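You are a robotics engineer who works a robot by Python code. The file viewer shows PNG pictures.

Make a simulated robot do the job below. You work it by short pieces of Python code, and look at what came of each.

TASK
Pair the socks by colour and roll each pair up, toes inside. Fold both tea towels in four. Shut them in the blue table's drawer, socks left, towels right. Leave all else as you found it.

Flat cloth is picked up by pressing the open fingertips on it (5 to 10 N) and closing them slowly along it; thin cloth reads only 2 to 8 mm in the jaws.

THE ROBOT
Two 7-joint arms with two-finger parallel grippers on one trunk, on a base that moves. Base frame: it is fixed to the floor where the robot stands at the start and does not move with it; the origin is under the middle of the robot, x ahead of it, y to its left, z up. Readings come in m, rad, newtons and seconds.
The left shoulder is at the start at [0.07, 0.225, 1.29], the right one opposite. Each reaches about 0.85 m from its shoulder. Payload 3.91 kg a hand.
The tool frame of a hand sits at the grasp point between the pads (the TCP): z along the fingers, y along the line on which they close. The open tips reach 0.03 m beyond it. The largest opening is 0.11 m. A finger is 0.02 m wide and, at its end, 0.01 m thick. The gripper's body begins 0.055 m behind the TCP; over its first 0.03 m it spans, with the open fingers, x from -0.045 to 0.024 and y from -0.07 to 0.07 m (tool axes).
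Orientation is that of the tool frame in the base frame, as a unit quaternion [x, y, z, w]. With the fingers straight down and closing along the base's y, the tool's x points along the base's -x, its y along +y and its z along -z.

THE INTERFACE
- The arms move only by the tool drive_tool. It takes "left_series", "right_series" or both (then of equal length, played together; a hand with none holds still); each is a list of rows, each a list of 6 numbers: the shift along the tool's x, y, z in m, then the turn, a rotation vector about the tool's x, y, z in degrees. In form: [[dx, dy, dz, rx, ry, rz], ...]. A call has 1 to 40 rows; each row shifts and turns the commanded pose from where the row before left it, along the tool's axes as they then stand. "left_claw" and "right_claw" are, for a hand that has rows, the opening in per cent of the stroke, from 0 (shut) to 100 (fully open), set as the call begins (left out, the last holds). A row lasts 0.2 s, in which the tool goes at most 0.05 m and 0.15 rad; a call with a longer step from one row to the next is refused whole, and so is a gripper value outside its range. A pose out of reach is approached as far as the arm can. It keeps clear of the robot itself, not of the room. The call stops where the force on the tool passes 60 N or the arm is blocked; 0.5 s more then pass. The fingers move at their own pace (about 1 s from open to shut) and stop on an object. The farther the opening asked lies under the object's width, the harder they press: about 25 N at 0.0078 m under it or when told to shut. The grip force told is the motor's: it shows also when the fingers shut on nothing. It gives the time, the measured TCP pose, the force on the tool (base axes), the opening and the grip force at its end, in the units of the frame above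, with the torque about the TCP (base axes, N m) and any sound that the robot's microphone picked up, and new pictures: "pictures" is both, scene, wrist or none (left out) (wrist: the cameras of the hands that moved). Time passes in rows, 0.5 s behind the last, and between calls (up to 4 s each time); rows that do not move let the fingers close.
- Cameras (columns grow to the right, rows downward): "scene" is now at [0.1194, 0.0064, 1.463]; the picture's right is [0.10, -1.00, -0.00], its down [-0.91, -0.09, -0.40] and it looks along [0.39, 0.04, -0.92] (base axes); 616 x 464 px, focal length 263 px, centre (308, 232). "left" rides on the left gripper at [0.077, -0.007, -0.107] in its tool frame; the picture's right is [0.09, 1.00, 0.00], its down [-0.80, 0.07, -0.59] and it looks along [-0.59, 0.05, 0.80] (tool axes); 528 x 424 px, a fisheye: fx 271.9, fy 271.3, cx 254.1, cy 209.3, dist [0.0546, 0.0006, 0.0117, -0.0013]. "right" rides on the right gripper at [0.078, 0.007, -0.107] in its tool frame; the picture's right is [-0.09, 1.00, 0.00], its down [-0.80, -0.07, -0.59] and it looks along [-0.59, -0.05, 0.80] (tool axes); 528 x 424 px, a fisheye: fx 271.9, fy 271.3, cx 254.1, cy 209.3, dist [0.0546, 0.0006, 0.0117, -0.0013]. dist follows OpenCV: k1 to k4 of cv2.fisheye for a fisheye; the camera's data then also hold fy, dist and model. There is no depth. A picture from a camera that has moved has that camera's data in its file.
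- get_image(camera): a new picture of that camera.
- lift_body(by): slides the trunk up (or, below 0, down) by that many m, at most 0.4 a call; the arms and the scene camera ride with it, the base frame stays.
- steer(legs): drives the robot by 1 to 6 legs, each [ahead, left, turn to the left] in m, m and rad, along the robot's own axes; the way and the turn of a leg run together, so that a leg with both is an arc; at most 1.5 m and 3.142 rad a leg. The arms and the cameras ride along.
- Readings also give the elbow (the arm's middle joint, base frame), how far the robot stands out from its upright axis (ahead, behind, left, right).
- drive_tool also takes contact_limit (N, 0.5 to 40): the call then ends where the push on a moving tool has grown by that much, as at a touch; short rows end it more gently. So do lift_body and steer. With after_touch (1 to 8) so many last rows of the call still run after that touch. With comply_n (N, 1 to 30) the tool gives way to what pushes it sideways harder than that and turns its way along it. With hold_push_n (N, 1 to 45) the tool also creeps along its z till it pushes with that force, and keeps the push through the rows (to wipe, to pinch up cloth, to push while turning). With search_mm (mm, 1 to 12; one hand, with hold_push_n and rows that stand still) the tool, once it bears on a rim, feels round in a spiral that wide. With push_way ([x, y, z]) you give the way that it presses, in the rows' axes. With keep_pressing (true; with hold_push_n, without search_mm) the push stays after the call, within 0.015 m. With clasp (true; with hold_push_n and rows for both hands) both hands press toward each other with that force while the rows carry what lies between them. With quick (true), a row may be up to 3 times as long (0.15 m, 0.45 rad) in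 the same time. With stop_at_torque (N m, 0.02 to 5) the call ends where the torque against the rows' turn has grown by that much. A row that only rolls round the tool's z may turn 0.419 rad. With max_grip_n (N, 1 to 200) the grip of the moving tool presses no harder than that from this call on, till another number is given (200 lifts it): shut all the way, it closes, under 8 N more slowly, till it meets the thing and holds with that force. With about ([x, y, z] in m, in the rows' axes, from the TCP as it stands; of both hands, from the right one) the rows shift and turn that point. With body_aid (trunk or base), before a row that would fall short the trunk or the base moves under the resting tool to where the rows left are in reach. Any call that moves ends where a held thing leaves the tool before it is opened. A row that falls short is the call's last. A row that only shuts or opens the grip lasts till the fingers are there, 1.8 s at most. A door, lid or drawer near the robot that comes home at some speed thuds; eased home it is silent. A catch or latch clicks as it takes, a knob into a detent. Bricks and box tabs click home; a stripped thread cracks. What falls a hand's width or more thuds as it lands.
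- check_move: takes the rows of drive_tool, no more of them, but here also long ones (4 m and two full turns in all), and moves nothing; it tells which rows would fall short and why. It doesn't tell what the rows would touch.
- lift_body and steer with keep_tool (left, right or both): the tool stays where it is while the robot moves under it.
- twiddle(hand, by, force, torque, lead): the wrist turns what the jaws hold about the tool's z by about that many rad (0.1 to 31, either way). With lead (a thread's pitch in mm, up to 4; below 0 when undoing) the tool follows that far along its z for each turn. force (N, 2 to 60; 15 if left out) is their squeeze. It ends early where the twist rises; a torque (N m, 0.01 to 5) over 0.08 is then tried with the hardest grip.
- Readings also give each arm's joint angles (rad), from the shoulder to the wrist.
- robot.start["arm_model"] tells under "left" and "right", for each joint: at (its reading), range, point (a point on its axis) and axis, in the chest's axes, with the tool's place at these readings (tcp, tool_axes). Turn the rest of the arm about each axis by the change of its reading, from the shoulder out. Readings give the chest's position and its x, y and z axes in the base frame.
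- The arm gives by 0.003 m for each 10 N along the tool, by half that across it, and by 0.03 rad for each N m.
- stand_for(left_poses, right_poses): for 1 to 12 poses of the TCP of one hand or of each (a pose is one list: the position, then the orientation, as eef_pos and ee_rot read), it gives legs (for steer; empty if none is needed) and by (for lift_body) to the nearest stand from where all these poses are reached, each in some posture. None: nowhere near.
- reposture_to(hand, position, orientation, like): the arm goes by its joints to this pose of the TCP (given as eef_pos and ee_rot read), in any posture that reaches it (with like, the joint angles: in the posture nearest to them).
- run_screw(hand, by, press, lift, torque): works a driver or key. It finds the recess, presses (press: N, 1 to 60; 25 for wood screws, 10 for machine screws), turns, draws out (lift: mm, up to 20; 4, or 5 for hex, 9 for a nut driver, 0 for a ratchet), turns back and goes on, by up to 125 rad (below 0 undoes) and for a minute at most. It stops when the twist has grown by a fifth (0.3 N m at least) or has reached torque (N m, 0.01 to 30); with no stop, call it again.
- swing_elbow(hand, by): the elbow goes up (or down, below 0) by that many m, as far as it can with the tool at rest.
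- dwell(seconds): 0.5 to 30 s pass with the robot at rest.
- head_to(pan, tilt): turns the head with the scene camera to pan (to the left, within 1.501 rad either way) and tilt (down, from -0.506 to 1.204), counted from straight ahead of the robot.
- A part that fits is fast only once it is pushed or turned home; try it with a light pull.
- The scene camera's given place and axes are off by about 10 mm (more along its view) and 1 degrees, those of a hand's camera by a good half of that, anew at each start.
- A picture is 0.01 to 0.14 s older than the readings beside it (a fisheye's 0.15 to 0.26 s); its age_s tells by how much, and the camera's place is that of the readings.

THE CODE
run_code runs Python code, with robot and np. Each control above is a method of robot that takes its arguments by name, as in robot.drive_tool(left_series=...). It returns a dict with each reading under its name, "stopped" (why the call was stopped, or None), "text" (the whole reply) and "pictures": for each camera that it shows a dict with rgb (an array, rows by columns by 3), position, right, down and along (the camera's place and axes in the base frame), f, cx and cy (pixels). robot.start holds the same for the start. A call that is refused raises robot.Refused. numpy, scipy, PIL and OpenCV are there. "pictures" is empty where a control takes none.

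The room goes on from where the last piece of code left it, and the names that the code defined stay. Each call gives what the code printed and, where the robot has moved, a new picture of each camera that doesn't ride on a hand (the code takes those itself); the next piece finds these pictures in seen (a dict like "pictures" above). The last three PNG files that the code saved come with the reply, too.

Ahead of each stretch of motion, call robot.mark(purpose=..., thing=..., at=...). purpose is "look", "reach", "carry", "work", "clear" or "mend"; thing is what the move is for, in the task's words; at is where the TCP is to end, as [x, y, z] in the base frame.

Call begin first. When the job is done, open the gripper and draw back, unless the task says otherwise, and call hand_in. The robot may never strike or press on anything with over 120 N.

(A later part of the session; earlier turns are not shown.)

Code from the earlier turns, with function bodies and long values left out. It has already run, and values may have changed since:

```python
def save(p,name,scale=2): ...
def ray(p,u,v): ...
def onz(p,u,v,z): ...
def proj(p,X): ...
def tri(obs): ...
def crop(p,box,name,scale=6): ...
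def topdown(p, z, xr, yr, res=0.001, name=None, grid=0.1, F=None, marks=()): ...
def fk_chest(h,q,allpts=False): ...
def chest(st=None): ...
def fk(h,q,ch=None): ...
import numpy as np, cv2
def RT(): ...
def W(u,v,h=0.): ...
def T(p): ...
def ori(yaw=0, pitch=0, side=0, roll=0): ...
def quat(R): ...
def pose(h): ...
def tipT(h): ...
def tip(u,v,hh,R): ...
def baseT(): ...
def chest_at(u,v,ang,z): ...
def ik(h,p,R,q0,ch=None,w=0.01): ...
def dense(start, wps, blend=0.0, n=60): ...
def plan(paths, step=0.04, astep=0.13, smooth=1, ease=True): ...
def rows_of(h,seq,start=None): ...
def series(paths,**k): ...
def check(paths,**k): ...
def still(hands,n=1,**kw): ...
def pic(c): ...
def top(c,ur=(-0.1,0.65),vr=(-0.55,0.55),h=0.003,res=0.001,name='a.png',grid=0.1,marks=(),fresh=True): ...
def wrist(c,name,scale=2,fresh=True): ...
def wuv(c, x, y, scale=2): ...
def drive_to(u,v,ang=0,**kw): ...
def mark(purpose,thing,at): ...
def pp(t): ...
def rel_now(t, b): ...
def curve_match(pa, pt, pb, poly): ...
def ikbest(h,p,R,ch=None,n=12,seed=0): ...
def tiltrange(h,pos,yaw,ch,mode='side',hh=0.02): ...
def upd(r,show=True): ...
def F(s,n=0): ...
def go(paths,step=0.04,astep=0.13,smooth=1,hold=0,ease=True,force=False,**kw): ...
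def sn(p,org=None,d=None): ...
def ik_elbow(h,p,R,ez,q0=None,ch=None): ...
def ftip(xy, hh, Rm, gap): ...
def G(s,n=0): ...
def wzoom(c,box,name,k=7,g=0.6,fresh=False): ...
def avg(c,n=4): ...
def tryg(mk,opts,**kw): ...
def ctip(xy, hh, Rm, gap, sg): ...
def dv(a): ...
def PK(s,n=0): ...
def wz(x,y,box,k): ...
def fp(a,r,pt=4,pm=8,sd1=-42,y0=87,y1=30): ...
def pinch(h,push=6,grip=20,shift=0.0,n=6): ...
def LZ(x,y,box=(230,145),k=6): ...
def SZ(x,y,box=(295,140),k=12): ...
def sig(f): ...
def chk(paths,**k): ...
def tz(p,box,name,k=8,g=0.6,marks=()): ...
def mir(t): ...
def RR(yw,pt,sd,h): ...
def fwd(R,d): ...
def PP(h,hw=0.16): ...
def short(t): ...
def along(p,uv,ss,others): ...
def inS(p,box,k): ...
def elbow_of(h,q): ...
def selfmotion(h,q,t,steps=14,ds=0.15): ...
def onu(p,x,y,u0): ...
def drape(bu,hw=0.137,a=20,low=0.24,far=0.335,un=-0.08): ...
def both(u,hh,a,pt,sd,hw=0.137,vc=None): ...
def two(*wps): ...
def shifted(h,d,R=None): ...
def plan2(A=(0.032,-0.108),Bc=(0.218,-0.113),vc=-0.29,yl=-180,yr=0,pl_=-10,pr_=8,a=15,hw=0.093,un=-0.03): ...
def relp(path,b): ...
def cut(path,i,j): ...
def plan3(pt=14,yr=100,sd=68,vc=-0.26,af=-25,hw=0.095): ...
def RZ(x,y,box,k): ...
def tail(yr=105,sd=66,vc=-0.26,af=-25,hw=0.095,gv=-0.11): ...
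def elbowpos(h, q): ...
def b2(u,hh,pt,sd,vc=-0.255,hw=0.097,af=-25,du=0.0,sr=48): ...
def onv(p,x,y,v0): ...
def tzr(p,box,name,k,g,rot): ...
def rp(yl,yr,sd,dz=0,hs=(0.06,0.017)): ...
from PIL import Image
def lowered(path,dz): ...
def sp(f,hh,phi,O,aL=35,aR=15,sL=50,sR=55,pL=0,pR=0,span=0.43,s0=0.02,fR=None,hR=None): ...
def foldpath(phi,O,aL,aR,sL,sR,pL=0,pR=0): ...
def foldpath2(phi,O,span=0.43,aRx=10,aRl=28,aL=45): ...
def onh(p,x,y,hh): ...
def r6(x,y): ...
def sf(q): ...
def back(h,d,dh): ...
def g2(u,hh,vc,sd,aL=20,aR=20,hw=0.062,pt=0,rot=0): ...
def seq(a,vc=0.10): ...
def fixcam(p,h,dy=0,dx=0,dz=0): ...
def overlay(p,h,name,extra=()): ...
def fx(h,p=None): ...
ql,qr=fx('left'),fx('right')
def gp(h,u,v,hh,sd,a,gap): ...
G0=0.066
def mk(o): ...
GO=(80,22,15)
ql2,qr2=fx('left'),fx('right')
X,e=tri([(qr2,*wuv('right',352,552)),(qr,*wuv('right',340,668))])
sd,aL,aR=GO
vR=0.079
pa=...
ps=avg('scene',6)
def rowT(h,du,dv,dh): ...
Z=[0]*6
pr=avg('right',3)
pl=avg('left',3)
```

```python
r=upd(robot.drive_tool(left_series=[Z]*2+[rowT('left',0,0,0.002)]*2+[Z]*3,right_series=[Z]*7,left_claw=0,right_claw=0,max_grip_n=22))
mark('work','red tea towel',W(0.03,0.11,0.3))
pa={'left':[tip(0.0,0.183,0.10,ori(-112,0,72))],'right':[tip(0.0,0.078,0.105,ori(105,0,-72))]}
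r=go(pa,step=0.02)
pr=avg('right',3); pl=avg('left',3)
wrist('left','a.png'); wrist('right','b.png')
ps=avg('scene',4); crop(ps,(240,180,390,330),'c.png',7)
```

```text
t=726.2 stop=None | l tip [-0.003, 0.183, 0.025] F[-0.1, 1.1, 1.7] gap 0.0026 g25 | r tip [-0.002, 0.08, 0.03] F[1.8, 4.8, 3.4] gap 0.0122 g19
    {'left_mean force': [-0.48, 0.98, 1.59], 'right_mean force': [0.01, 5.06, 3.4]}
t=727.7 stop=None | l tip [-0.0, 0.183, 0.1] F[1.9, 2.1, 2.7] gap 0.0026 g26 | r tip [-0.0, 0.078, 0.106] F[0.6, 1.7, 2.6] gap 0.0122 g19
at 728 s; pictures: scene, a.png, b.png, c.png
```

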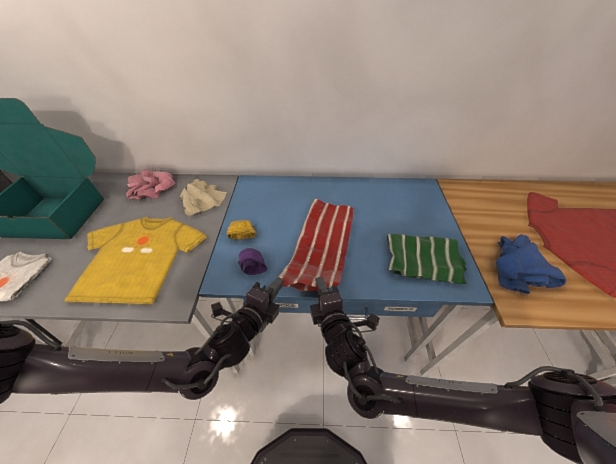

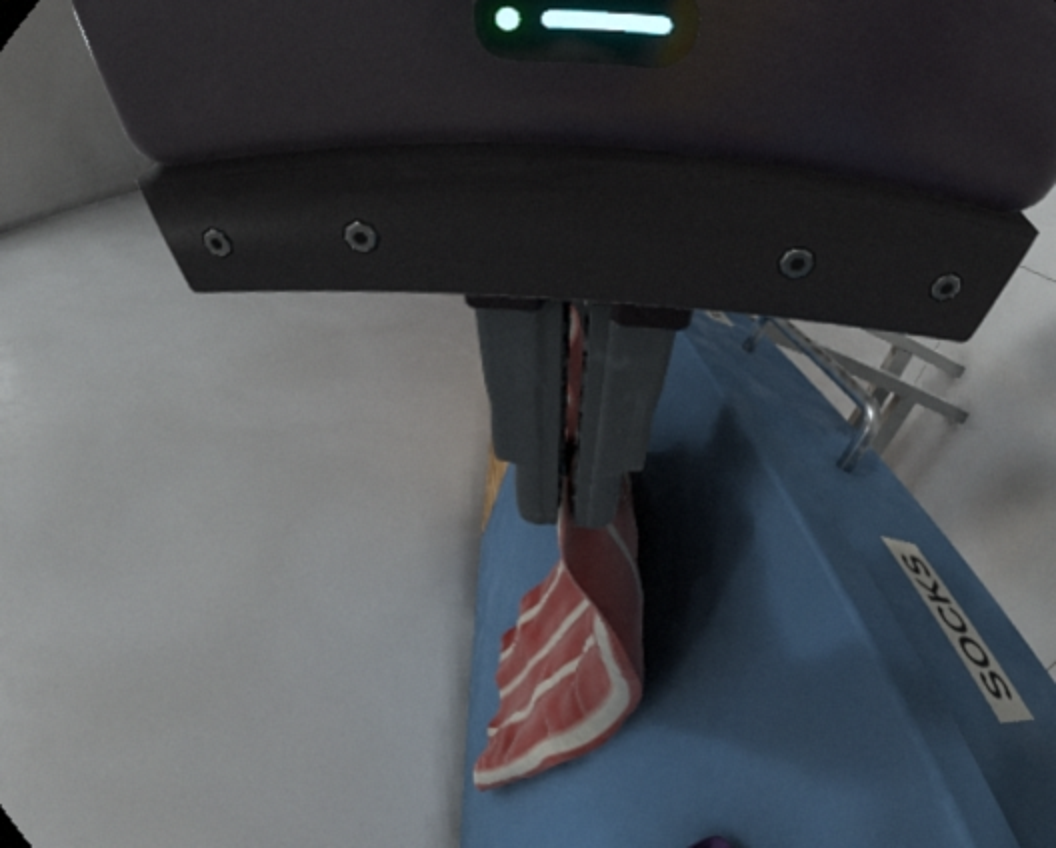

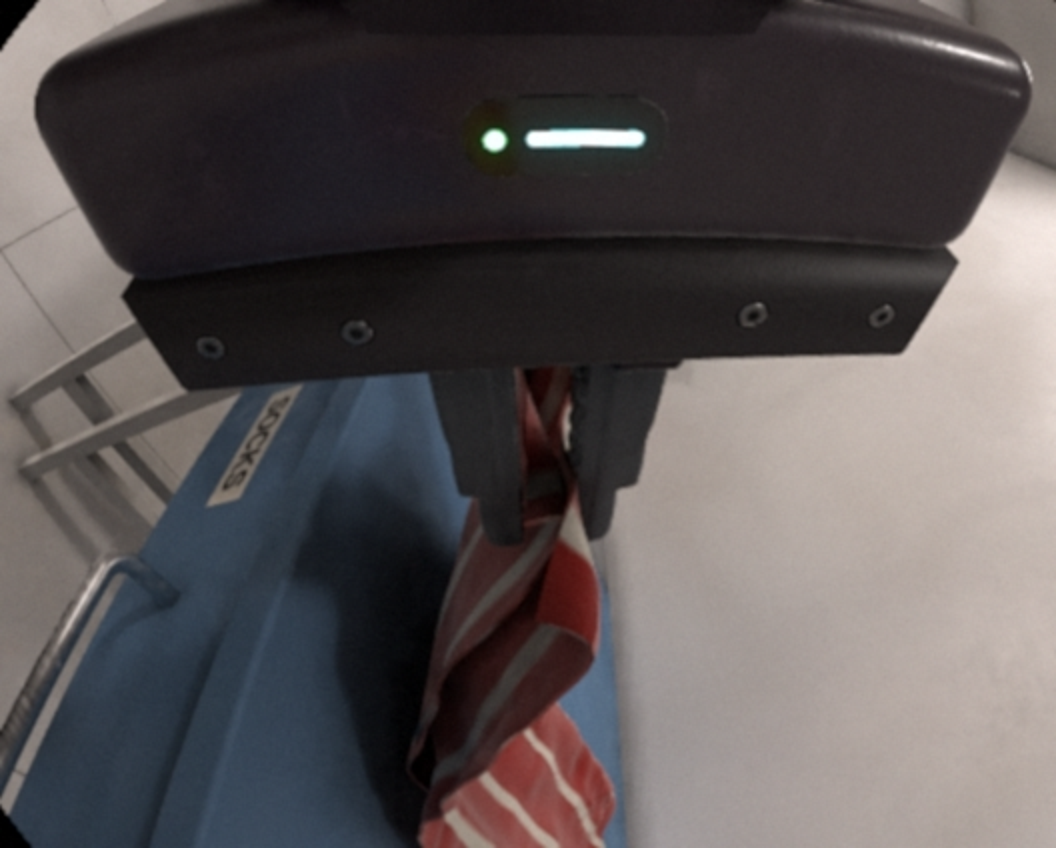

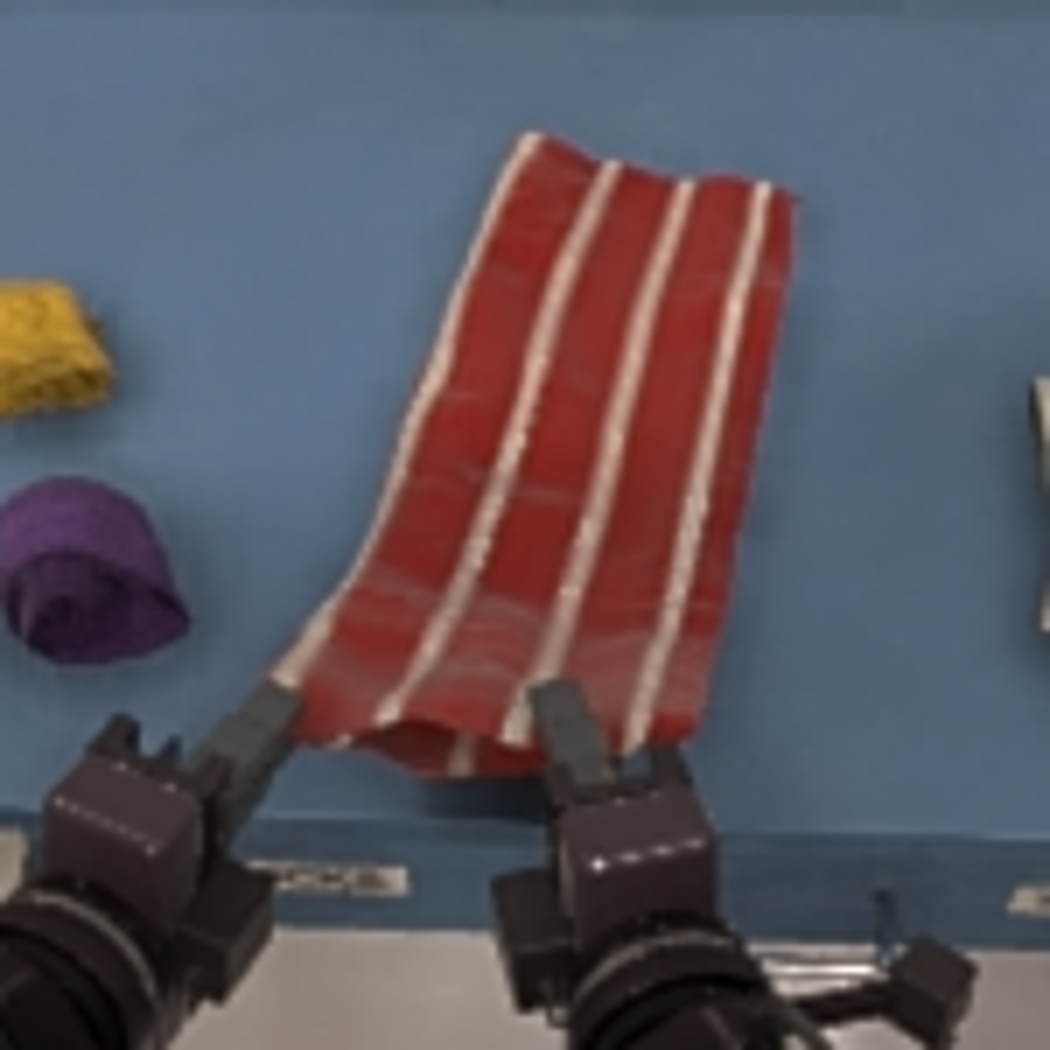

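```python
def g3(u,hh,vc,sd,pt=0,hw=0.056,aL=22,aR=15): return g2(u,hh,vc,sd,aL,aR,hw=hw,pt=pt)
def mk(o):
    pt,ub=o
    return two(g3(0.07,0.27,0.11,62,pt*0.4),g3(0.06,0.44,0.075,58,pt*0.8),g3(0.0,0.49,0.05,58,pt),g3(ub,0.455,0.045,56,pt))
for o in [(4,-0.06),(8,-0.06),(12,-0.06)]: print(o,short(chk(mk(o),step=0.03))[:200])
r,o=tryg(mk,[(4,-0.06),(8,-0.06),(12,-0.06)],step=0.03)
ps=avg('scene',3); Image.fromarray(ps['rgb']).resize((1232,928),Image.LANCZOS).save('a.png')
wrist('left','b.png'); wrist('right','c.png')
```

```text
(4, -0.06) right hand would fall short: row 19 (row 19: joint 4, 5 at its end (1 is at the shoulder); short by 0.01 m and 0.0 rad; the last pose is in reach with the trunk moved by -0.05 m; with body_aid the rob
(8, -0.06) right hand would fall short: row 19 (row 19: joint 4, 5 at its end (1 is at the shoulder); short by 0.011 m and 0.0 rad; the last pose is in reach with the trunk moved by -0.05 m; with body_aid the ro
(12, -0.06) right hand would fall short: row 19 (row 19: joint 4, 5 at its end (1 is at the shoulder); short by 0.011 m and 0.0 rad; the last pose is in reach with the trunk moved by -0.05 m; with body_aid the ro
Traceback (most recent call last):
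  File "code311", line 6, in <module>
    r,o=tryg(mk,[(4,-0.06),(8,-0.06),(12,-0.06)],step=0.03)
        ~~~~^^^^^^^^^^^^^^^^^^^^^^^^^^^^^^^^^^^^^^^^^^^^^^^
  File "code67", line 10, in tryg
    raise RuntimeError('not moved: '+r['text'])
RuntimeError: not moved: right hand would fall short: row 19 (row 19: joint 4, 5 at its end (1 is at the shoulder); short by 0.011 m and 0.0 rad; the last pose is in reach with the trunk moved by -0.05 m; with body_aid the robot looks for a place from which the rows are in reach)
at 728 s; pictures: scene
```

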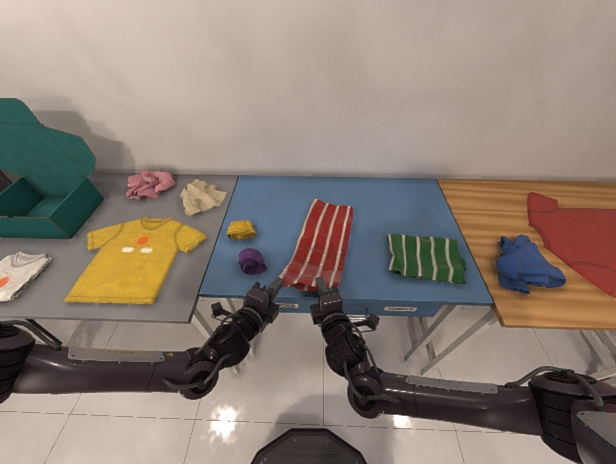

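```python
def mk(o):
    pt,ub,sd,aR=o
    return two(g3(0.07,0.27,0.11,62,pt*0.4),g3(0.06,0.44,0.085,58,pt*0.8),g3(0.0,0.49,0.065,sd+2,pt,aR=(15+aR)/2),g3(ub,0.455,0.06,sd,pt,aR=aR))
r,o=tryg(mk,[(4,-0.06,52,20),(6,-0.055,50,22),(8,-0.05,48,25)],step=0.03)
ps=avg('scene',3); Image.fromarray(ps['rgb']).resize((1232,928),Image.LANCZOS).save('a.png')
wrist('left','b.png'); wrist('right','c.png')
```

```text
option (4, -0.06, 52, 20)
t=733.4 stop=None | l tip [-0.058, 0.115, 0.454] F[-1.0, -2.8, 0.8] gap 0.0026 g25 | r tip [-0.06, 0.004, 0.455] F[1.7, 6.2, 3.5] gap 0.0122 g19
at 735 s; pictures: scene, a.png, b.png, c.png
```

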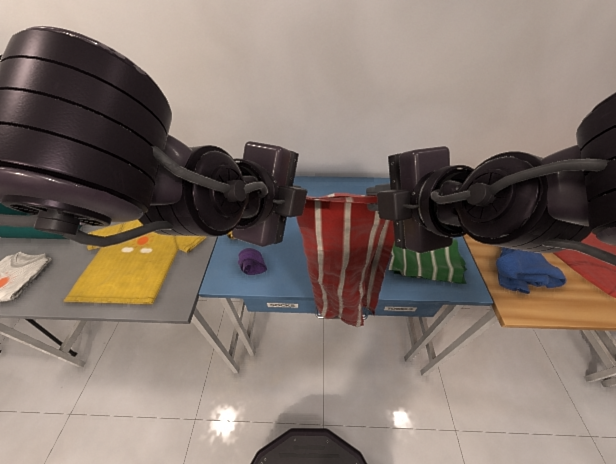

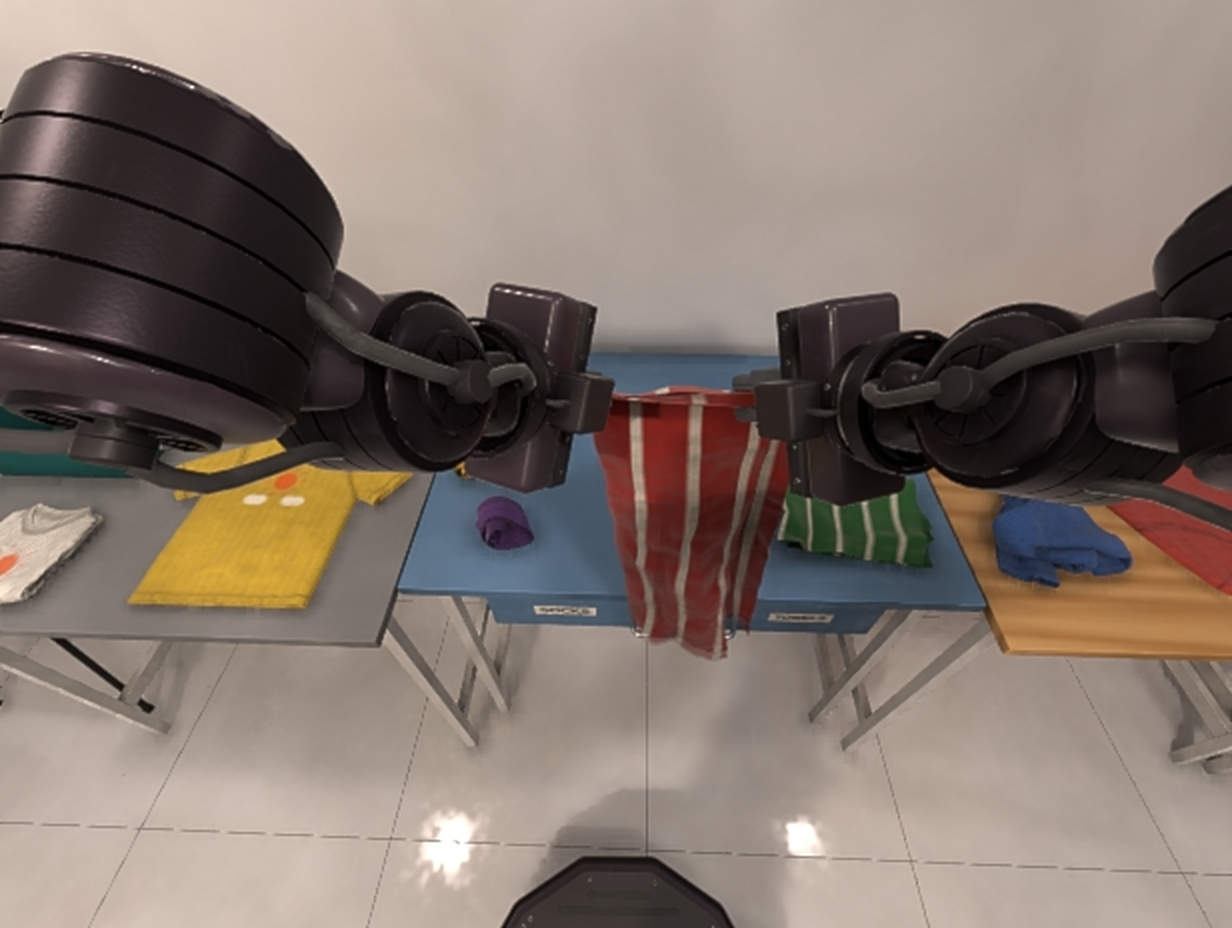

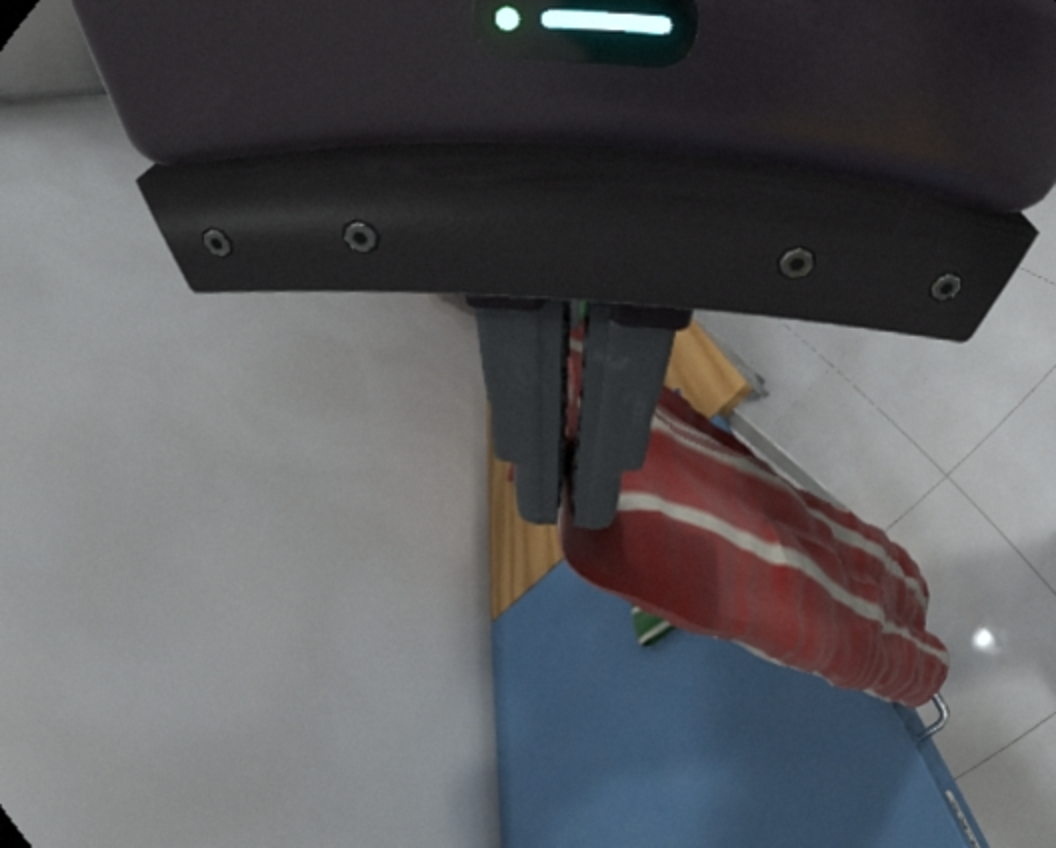

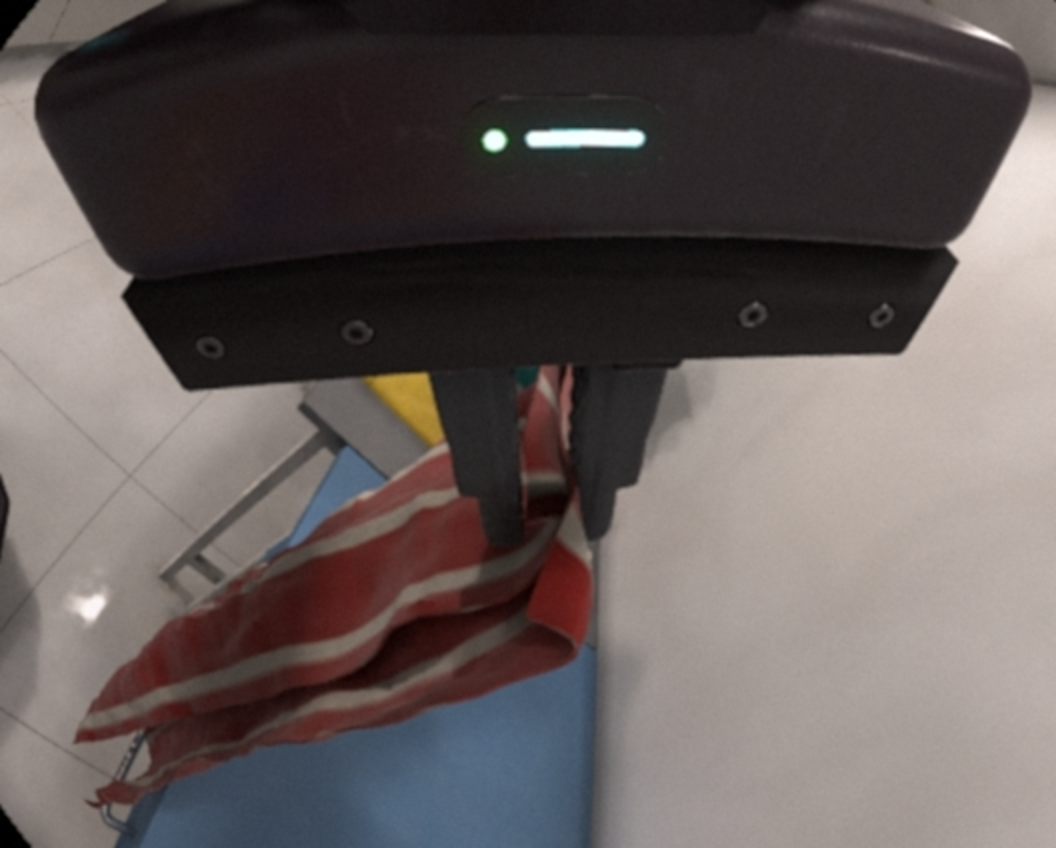

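```python
def g4(u,hh,sd,pt=0,aR=18,vc=0.06,hw=0.0535): return g2(u,hh,vc,sd,22,aR,hw=hw,pt=pt)
pa=two(g4(-0.052,0.40,52,4,20),g4(0.04,0.385,53,3,20),g4(0.15,0.30,55,1),g4(0.27,0.185,57,0))
print(short(chk(pa,step=0.025)))
r=go(pa,step=0.025)
ps=avg('scene',4); crop(ps,(240,150,410,340),'a.png',5)
wrist('left','b.png'); wrist('right','c.png')
```

```text
every row is in reach
t=739.9 stop=None | l tip [0.27, 0.112, 0.185] F[0.5, 1.8, 0.7] gap 0.0026 g25 | r tip [0.27, 0.005, 0.185] F[0.3, 2.2, 2.6] gap 0.0122 g19
at 740 s; pictures: scene, a.png, b.png, c.png
```

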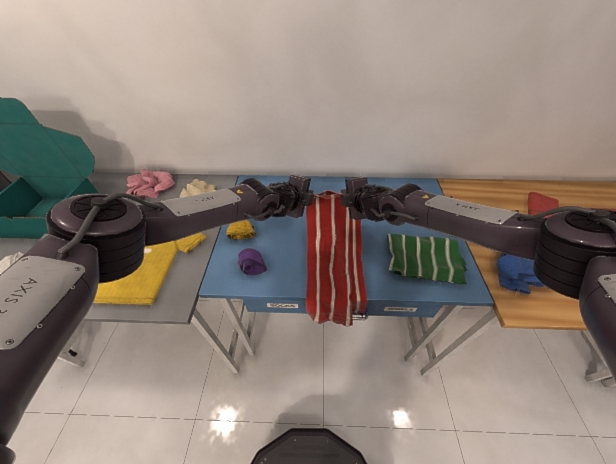

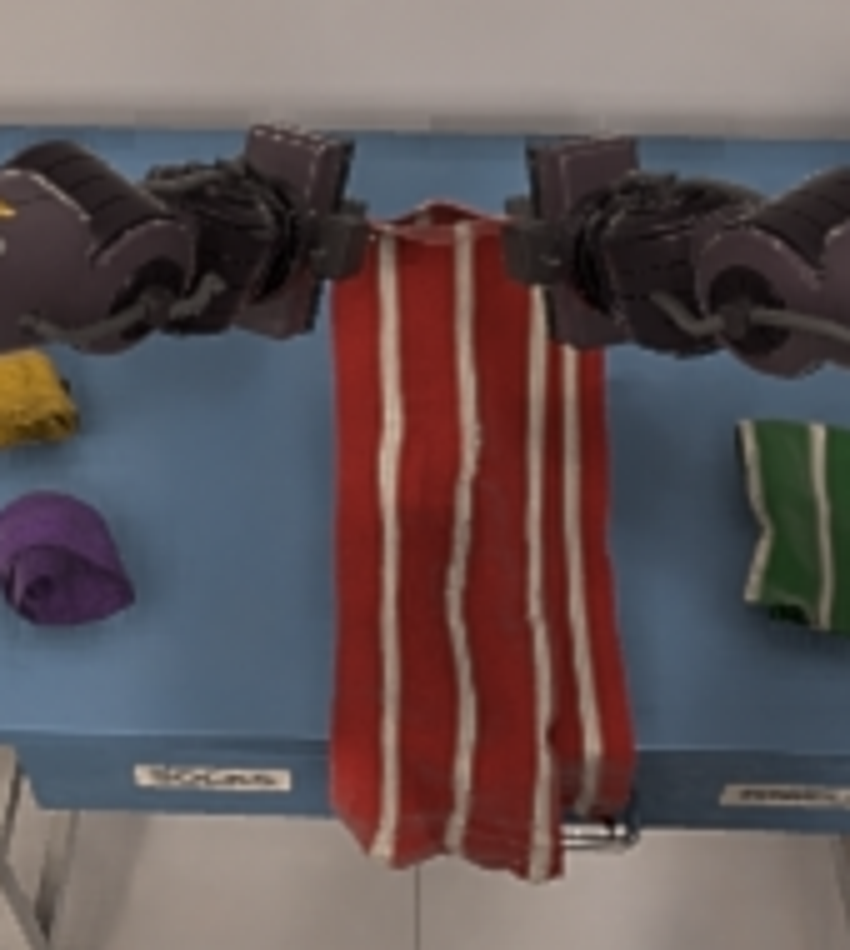

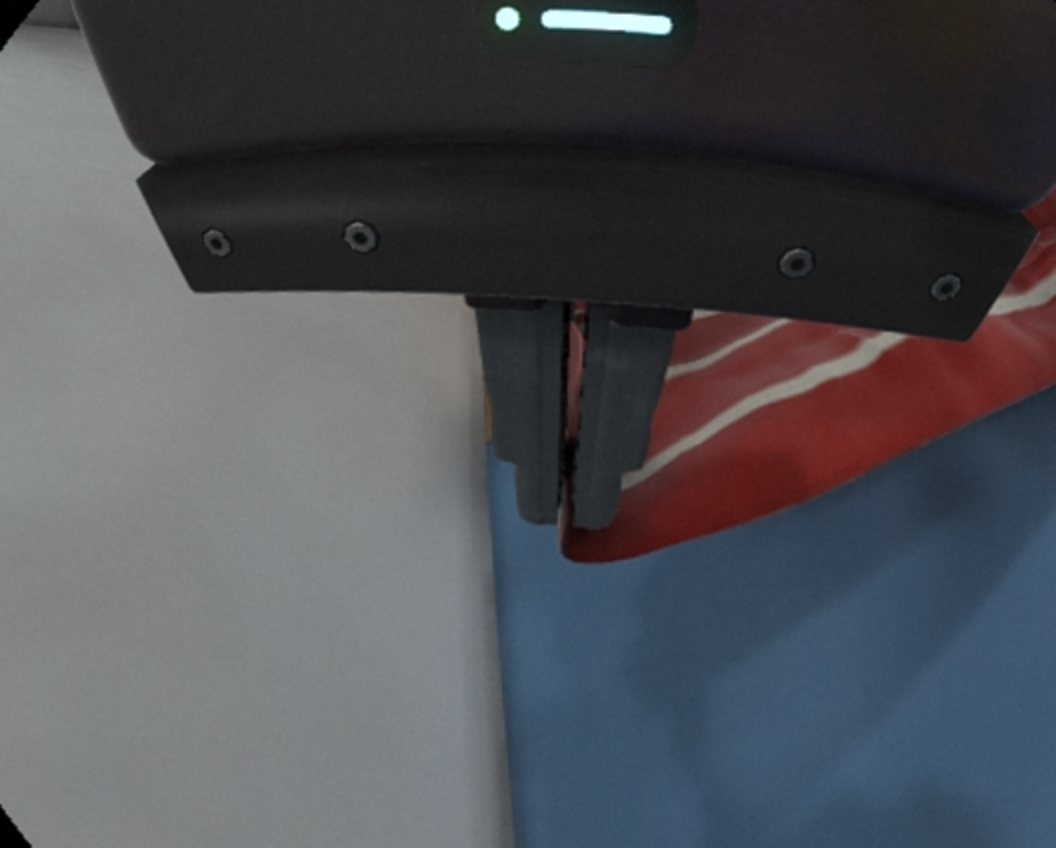

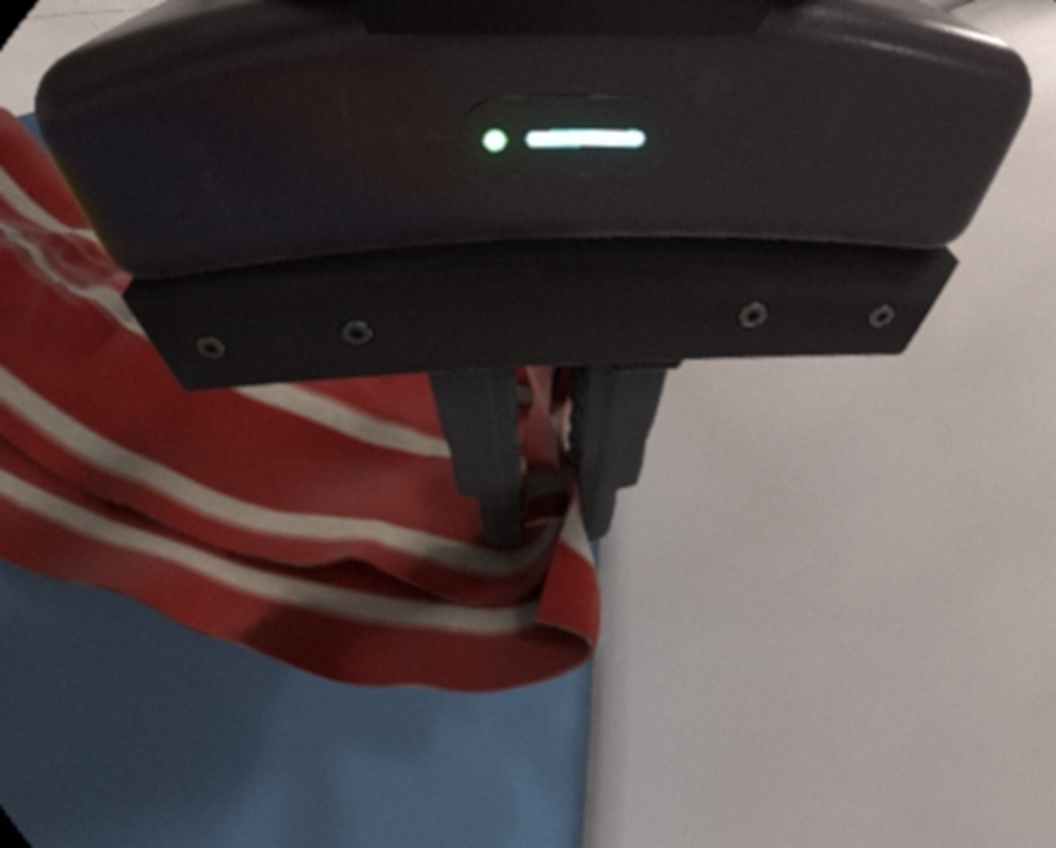

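```python
def ends(ps,pts,us=(-0.02,-0.04)):
    for nm,(x,y) in pts: print(nm,[np.round(onu(ps,240+x/5,150+y/5,u),3).tolist() for u in us])
ends(ps,[('fold',(333,818)),('E',(385,862)),('F',(455,852)),('G',(545,880)),('A',(588,818)),('edge',(280,738))])
pa=two(g4(0.305,0.215,60,0))
r=go(pa,step=0.012)
ps=avg('scene',4); crop(ps,(240,150,410,340),'a.png',5)
ends(ps,[])
```

```text
fold [[-0.02, 0.108, -0.076], [-0.04, 0.107, -0.031]]
E [[-0.02, 0.072, -0.145], [-0.04, 0.073, -0.096]]
F [[-0.02, 0.026, -0.124], [-0.04, 0.03, -0.076]]
G [[-0.02, -0.039, -0.168], [-0.04, -0.032, -0.117]]
A [[-0.02, -0.054, -0.064], [-0.04, -0.046, -0.019]]
edge [[-0.02, 0.138, 0.032], [-0.04, 0.135, 0.072]]
t=742.4 stop=None | l tip [0.304, 0.115, 0.215] F[0.3, 2.0, 2.2] gap 0.0026 g25 | r tip [0.304, 0.007, 0.216] F[0.5, 3.6, 1.7] gap 0.0122 g19
at 742 s; pictures: scene, a.png
```

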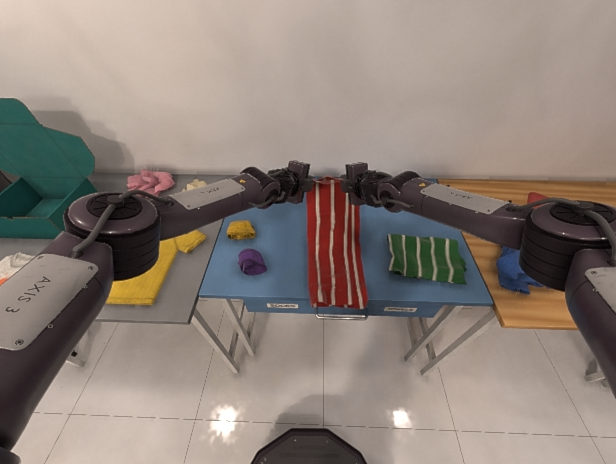

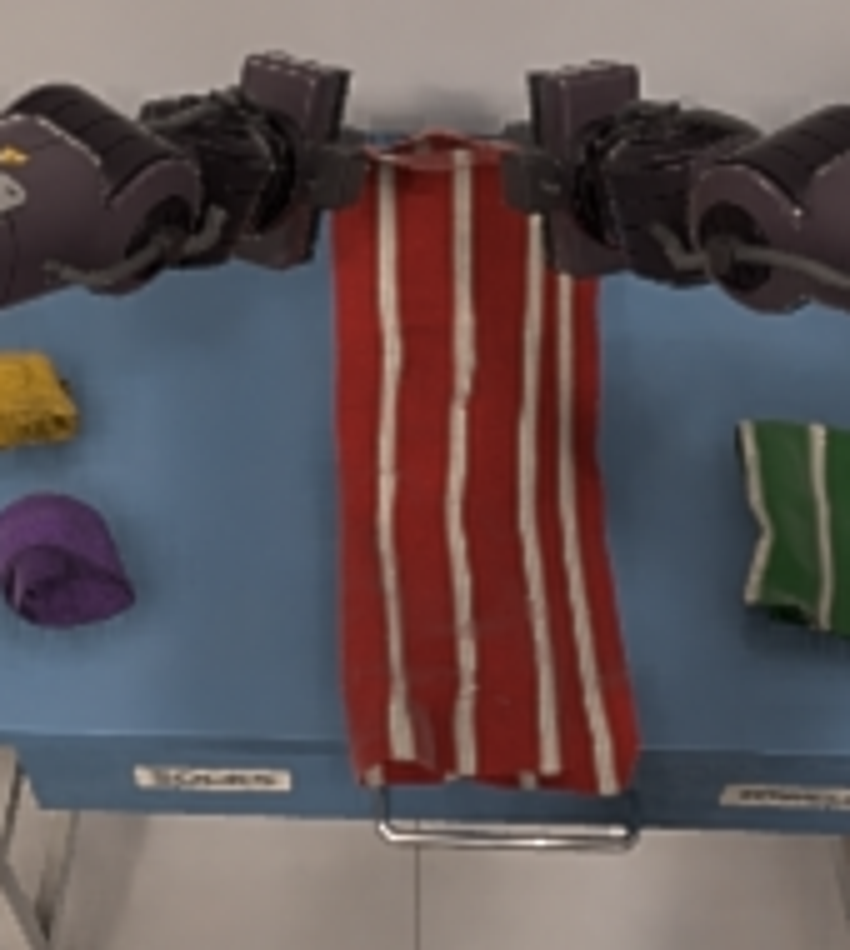

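```python
pa=two(g4(0.25,0.19,57,vc=0.057),g4(0.17,0.19,56,vc=0.055),g4(0.08,0.16,56,vc=0.052),g4(0.025,0.10,58,vc=0.05))
print(short(chk(pa,step=0.022)))
r=go(pa,step=0.022)
ps=avg('scene',4); crop(ps,(260,210,400,330),'a.png',8)
wrist('left','b.png'); wrist('right','c.png')
```

```text
every row is in reach
t=746.8 stop=None | l tip [0.026, 0.102, 0.099] F[0.0, 0.9, 1.0] gap 0.0026 g25 | r tip [0.026, -0.004, 0.099] F[1.9, 2.6, 2.7] gap 0.0122 g19
at 747 s; pictures: scene, a.png, b.png, c.png
```

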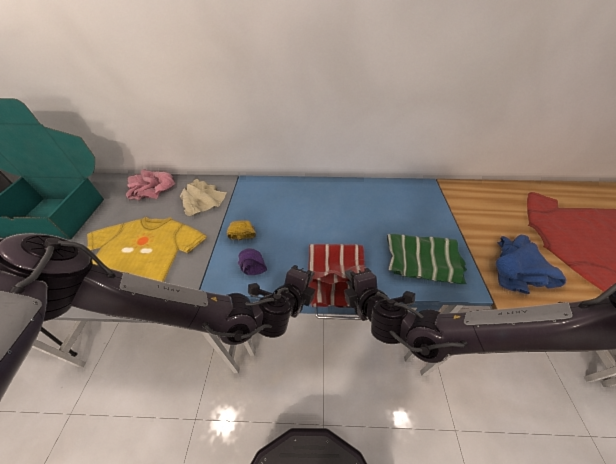

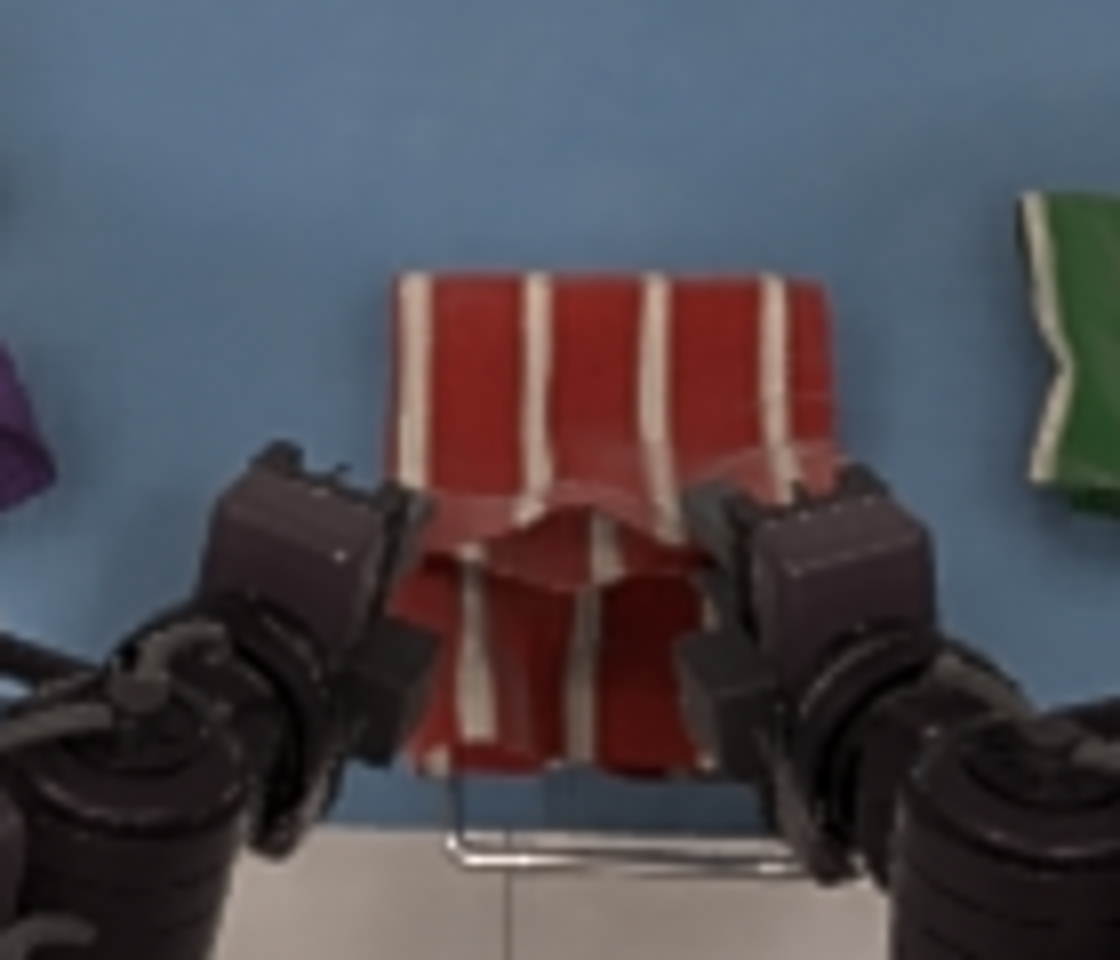

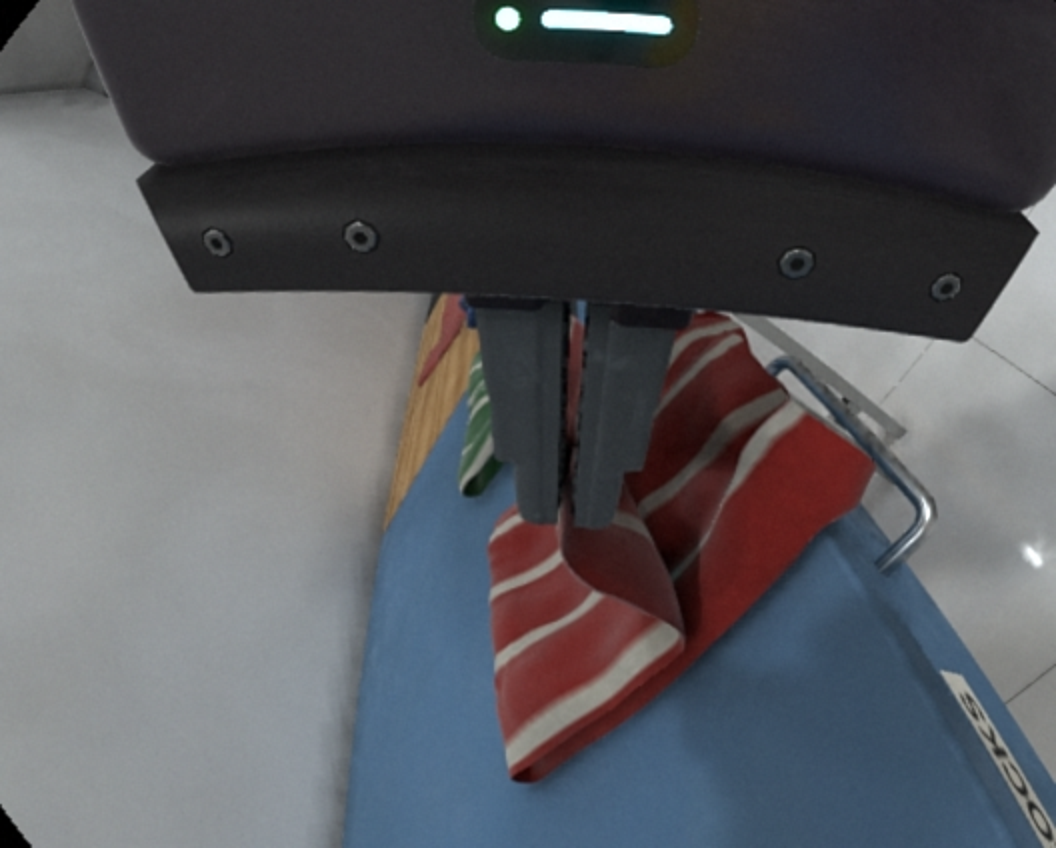

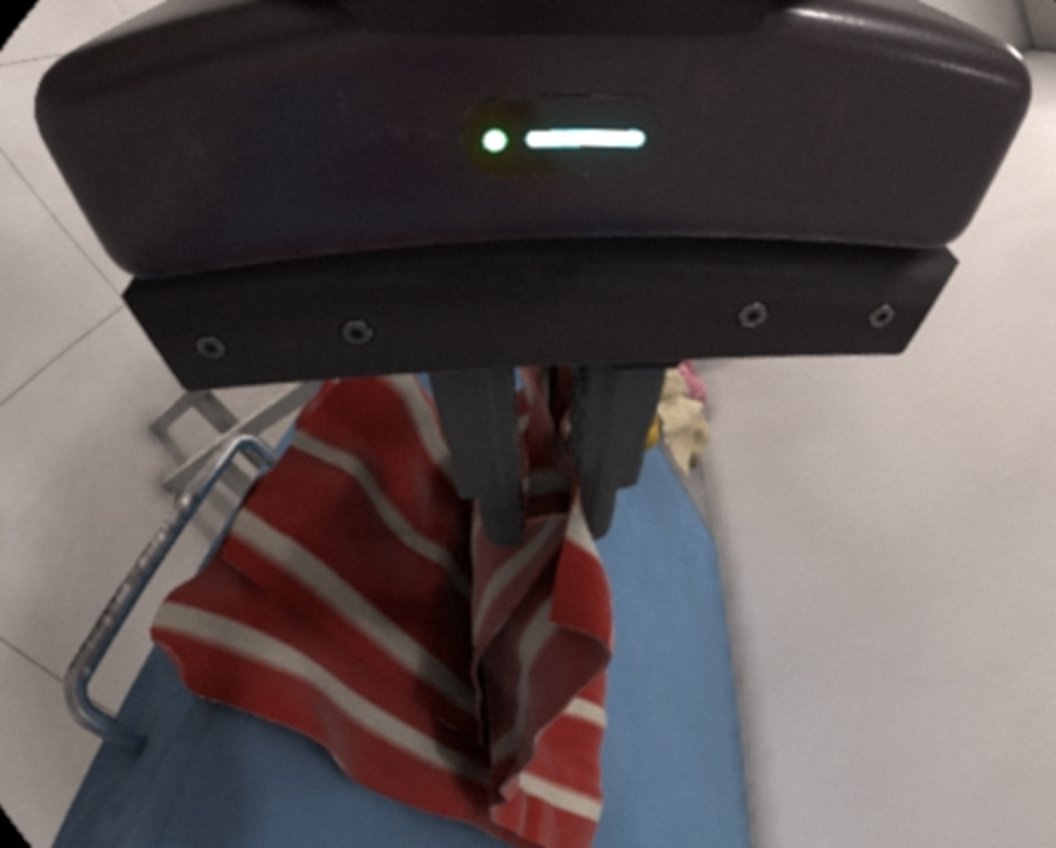

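```python
ql,qr=fx('left'),fx('right')
print('fold L',[onh(ql,*wuv('left',520,780),hh) for hh in (0.015,0.025)],'scene',onh(ps,260+395/8,210+272/8,0.035),onh(ps,260+825/8,210+282/8,0.035))
X,e=tri([(ql,*wuv('left',786,396)),(qr,*wuv('right',296,438))]); print('F end',np.round(T(X),3),e)
X,e=tri([(ql,*wuv('left',743,337)),(qr,*wuv('right',236,520))]); print('G end',np.round(T(X),3),e)
print('corner L',[onh(ql,*wuv('left',877,465),hh) for hh in (0.0,0.012,0.02)])
print('A end',[onh(qr,*wuv('right',155,622),hh) for hh in (0.0,0.012)],'corner',[onh(qr,*wuv('right',192,692),hh) for hh in (0.0,0.012)])
print('edge',onh(ql,*wuv('left',825,560),0.01),onh(qr,*wuv('right',200,720),0.01))
print('left side',[onh(ql,*wuv('left',*xy),0.018) for xy in [(800,550),(690,660),(560,765)]], 'right side',[onh(qr,*wuv('right',*xy),0.013) for xy in [(320,742),(480,828)]])
```

```text
fold L [array([0.2052, 0.1142, 0.015 ]), array([0.1886, 0.1209, 0.025 ])] scene [0.1784 0.105  0.035 ] [ 0.1789 -0.0775  0.035 ]
F end [-0.017  0.039  0.004] [array([ 1.5, -1.1]), array([1.6, 1.2])]
G end [-0.021 -0.01   0.007] [array([ 1.4, -1.1]), array([2.2, 1.6])]
corner L [array([-0.028 ,  0.0962,  0.    ]), array([-0.0297,  0.1048,  0.012 ]), array([-0.0309,  0.1105,  0.02  ])]
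A end [array([-0.0232, -0.0532,  0.    ]), array([-0.0263, -0.0572,  0.012 ])] corner [array([-0.0028, -0.0651,  0.    ]), array([-0.0073, -0.0683,  0.012 ])]
edge [0.0049 0.1163 0.01  ] [-0.0009 -0.0737  0.01  ]
left side [array([0.0079, 0.1116, 0.018 ]), array([0.0686, 0.1167, 0.018 ]), array([0.1624, 0.1217, 0.018 ])] right side [array([ 0.0384, -0.0624,  0.013 ]), array([ 0.125, -0.068,  0.013])]
at 747 s; pictures: none, as the robot has not moved
```

```python
pa=two(g4(0.002,0.062,60,vc=0.046),g4(-0.014,0.034,62,vc=0.043))
r=go(pa,step=0.014)
ps=avg('scene',4); crop(ps,(260,210,400,330),'a.png',8)
wrist('left','b.png'); wrist('right','c.png')
```

```text
t=748.8 stop=None | l tip [-0.014, 0.096, 0.035] F[0.3, 1.6, 2.9] gap 0.0026 g25 | r tip [-0.014, -0.01, 0.034] F[-0.0, 2.7, 3.6] gap 0.0122 g19
at 749 s; pictures: scene, a.png, b.png, c.png
```

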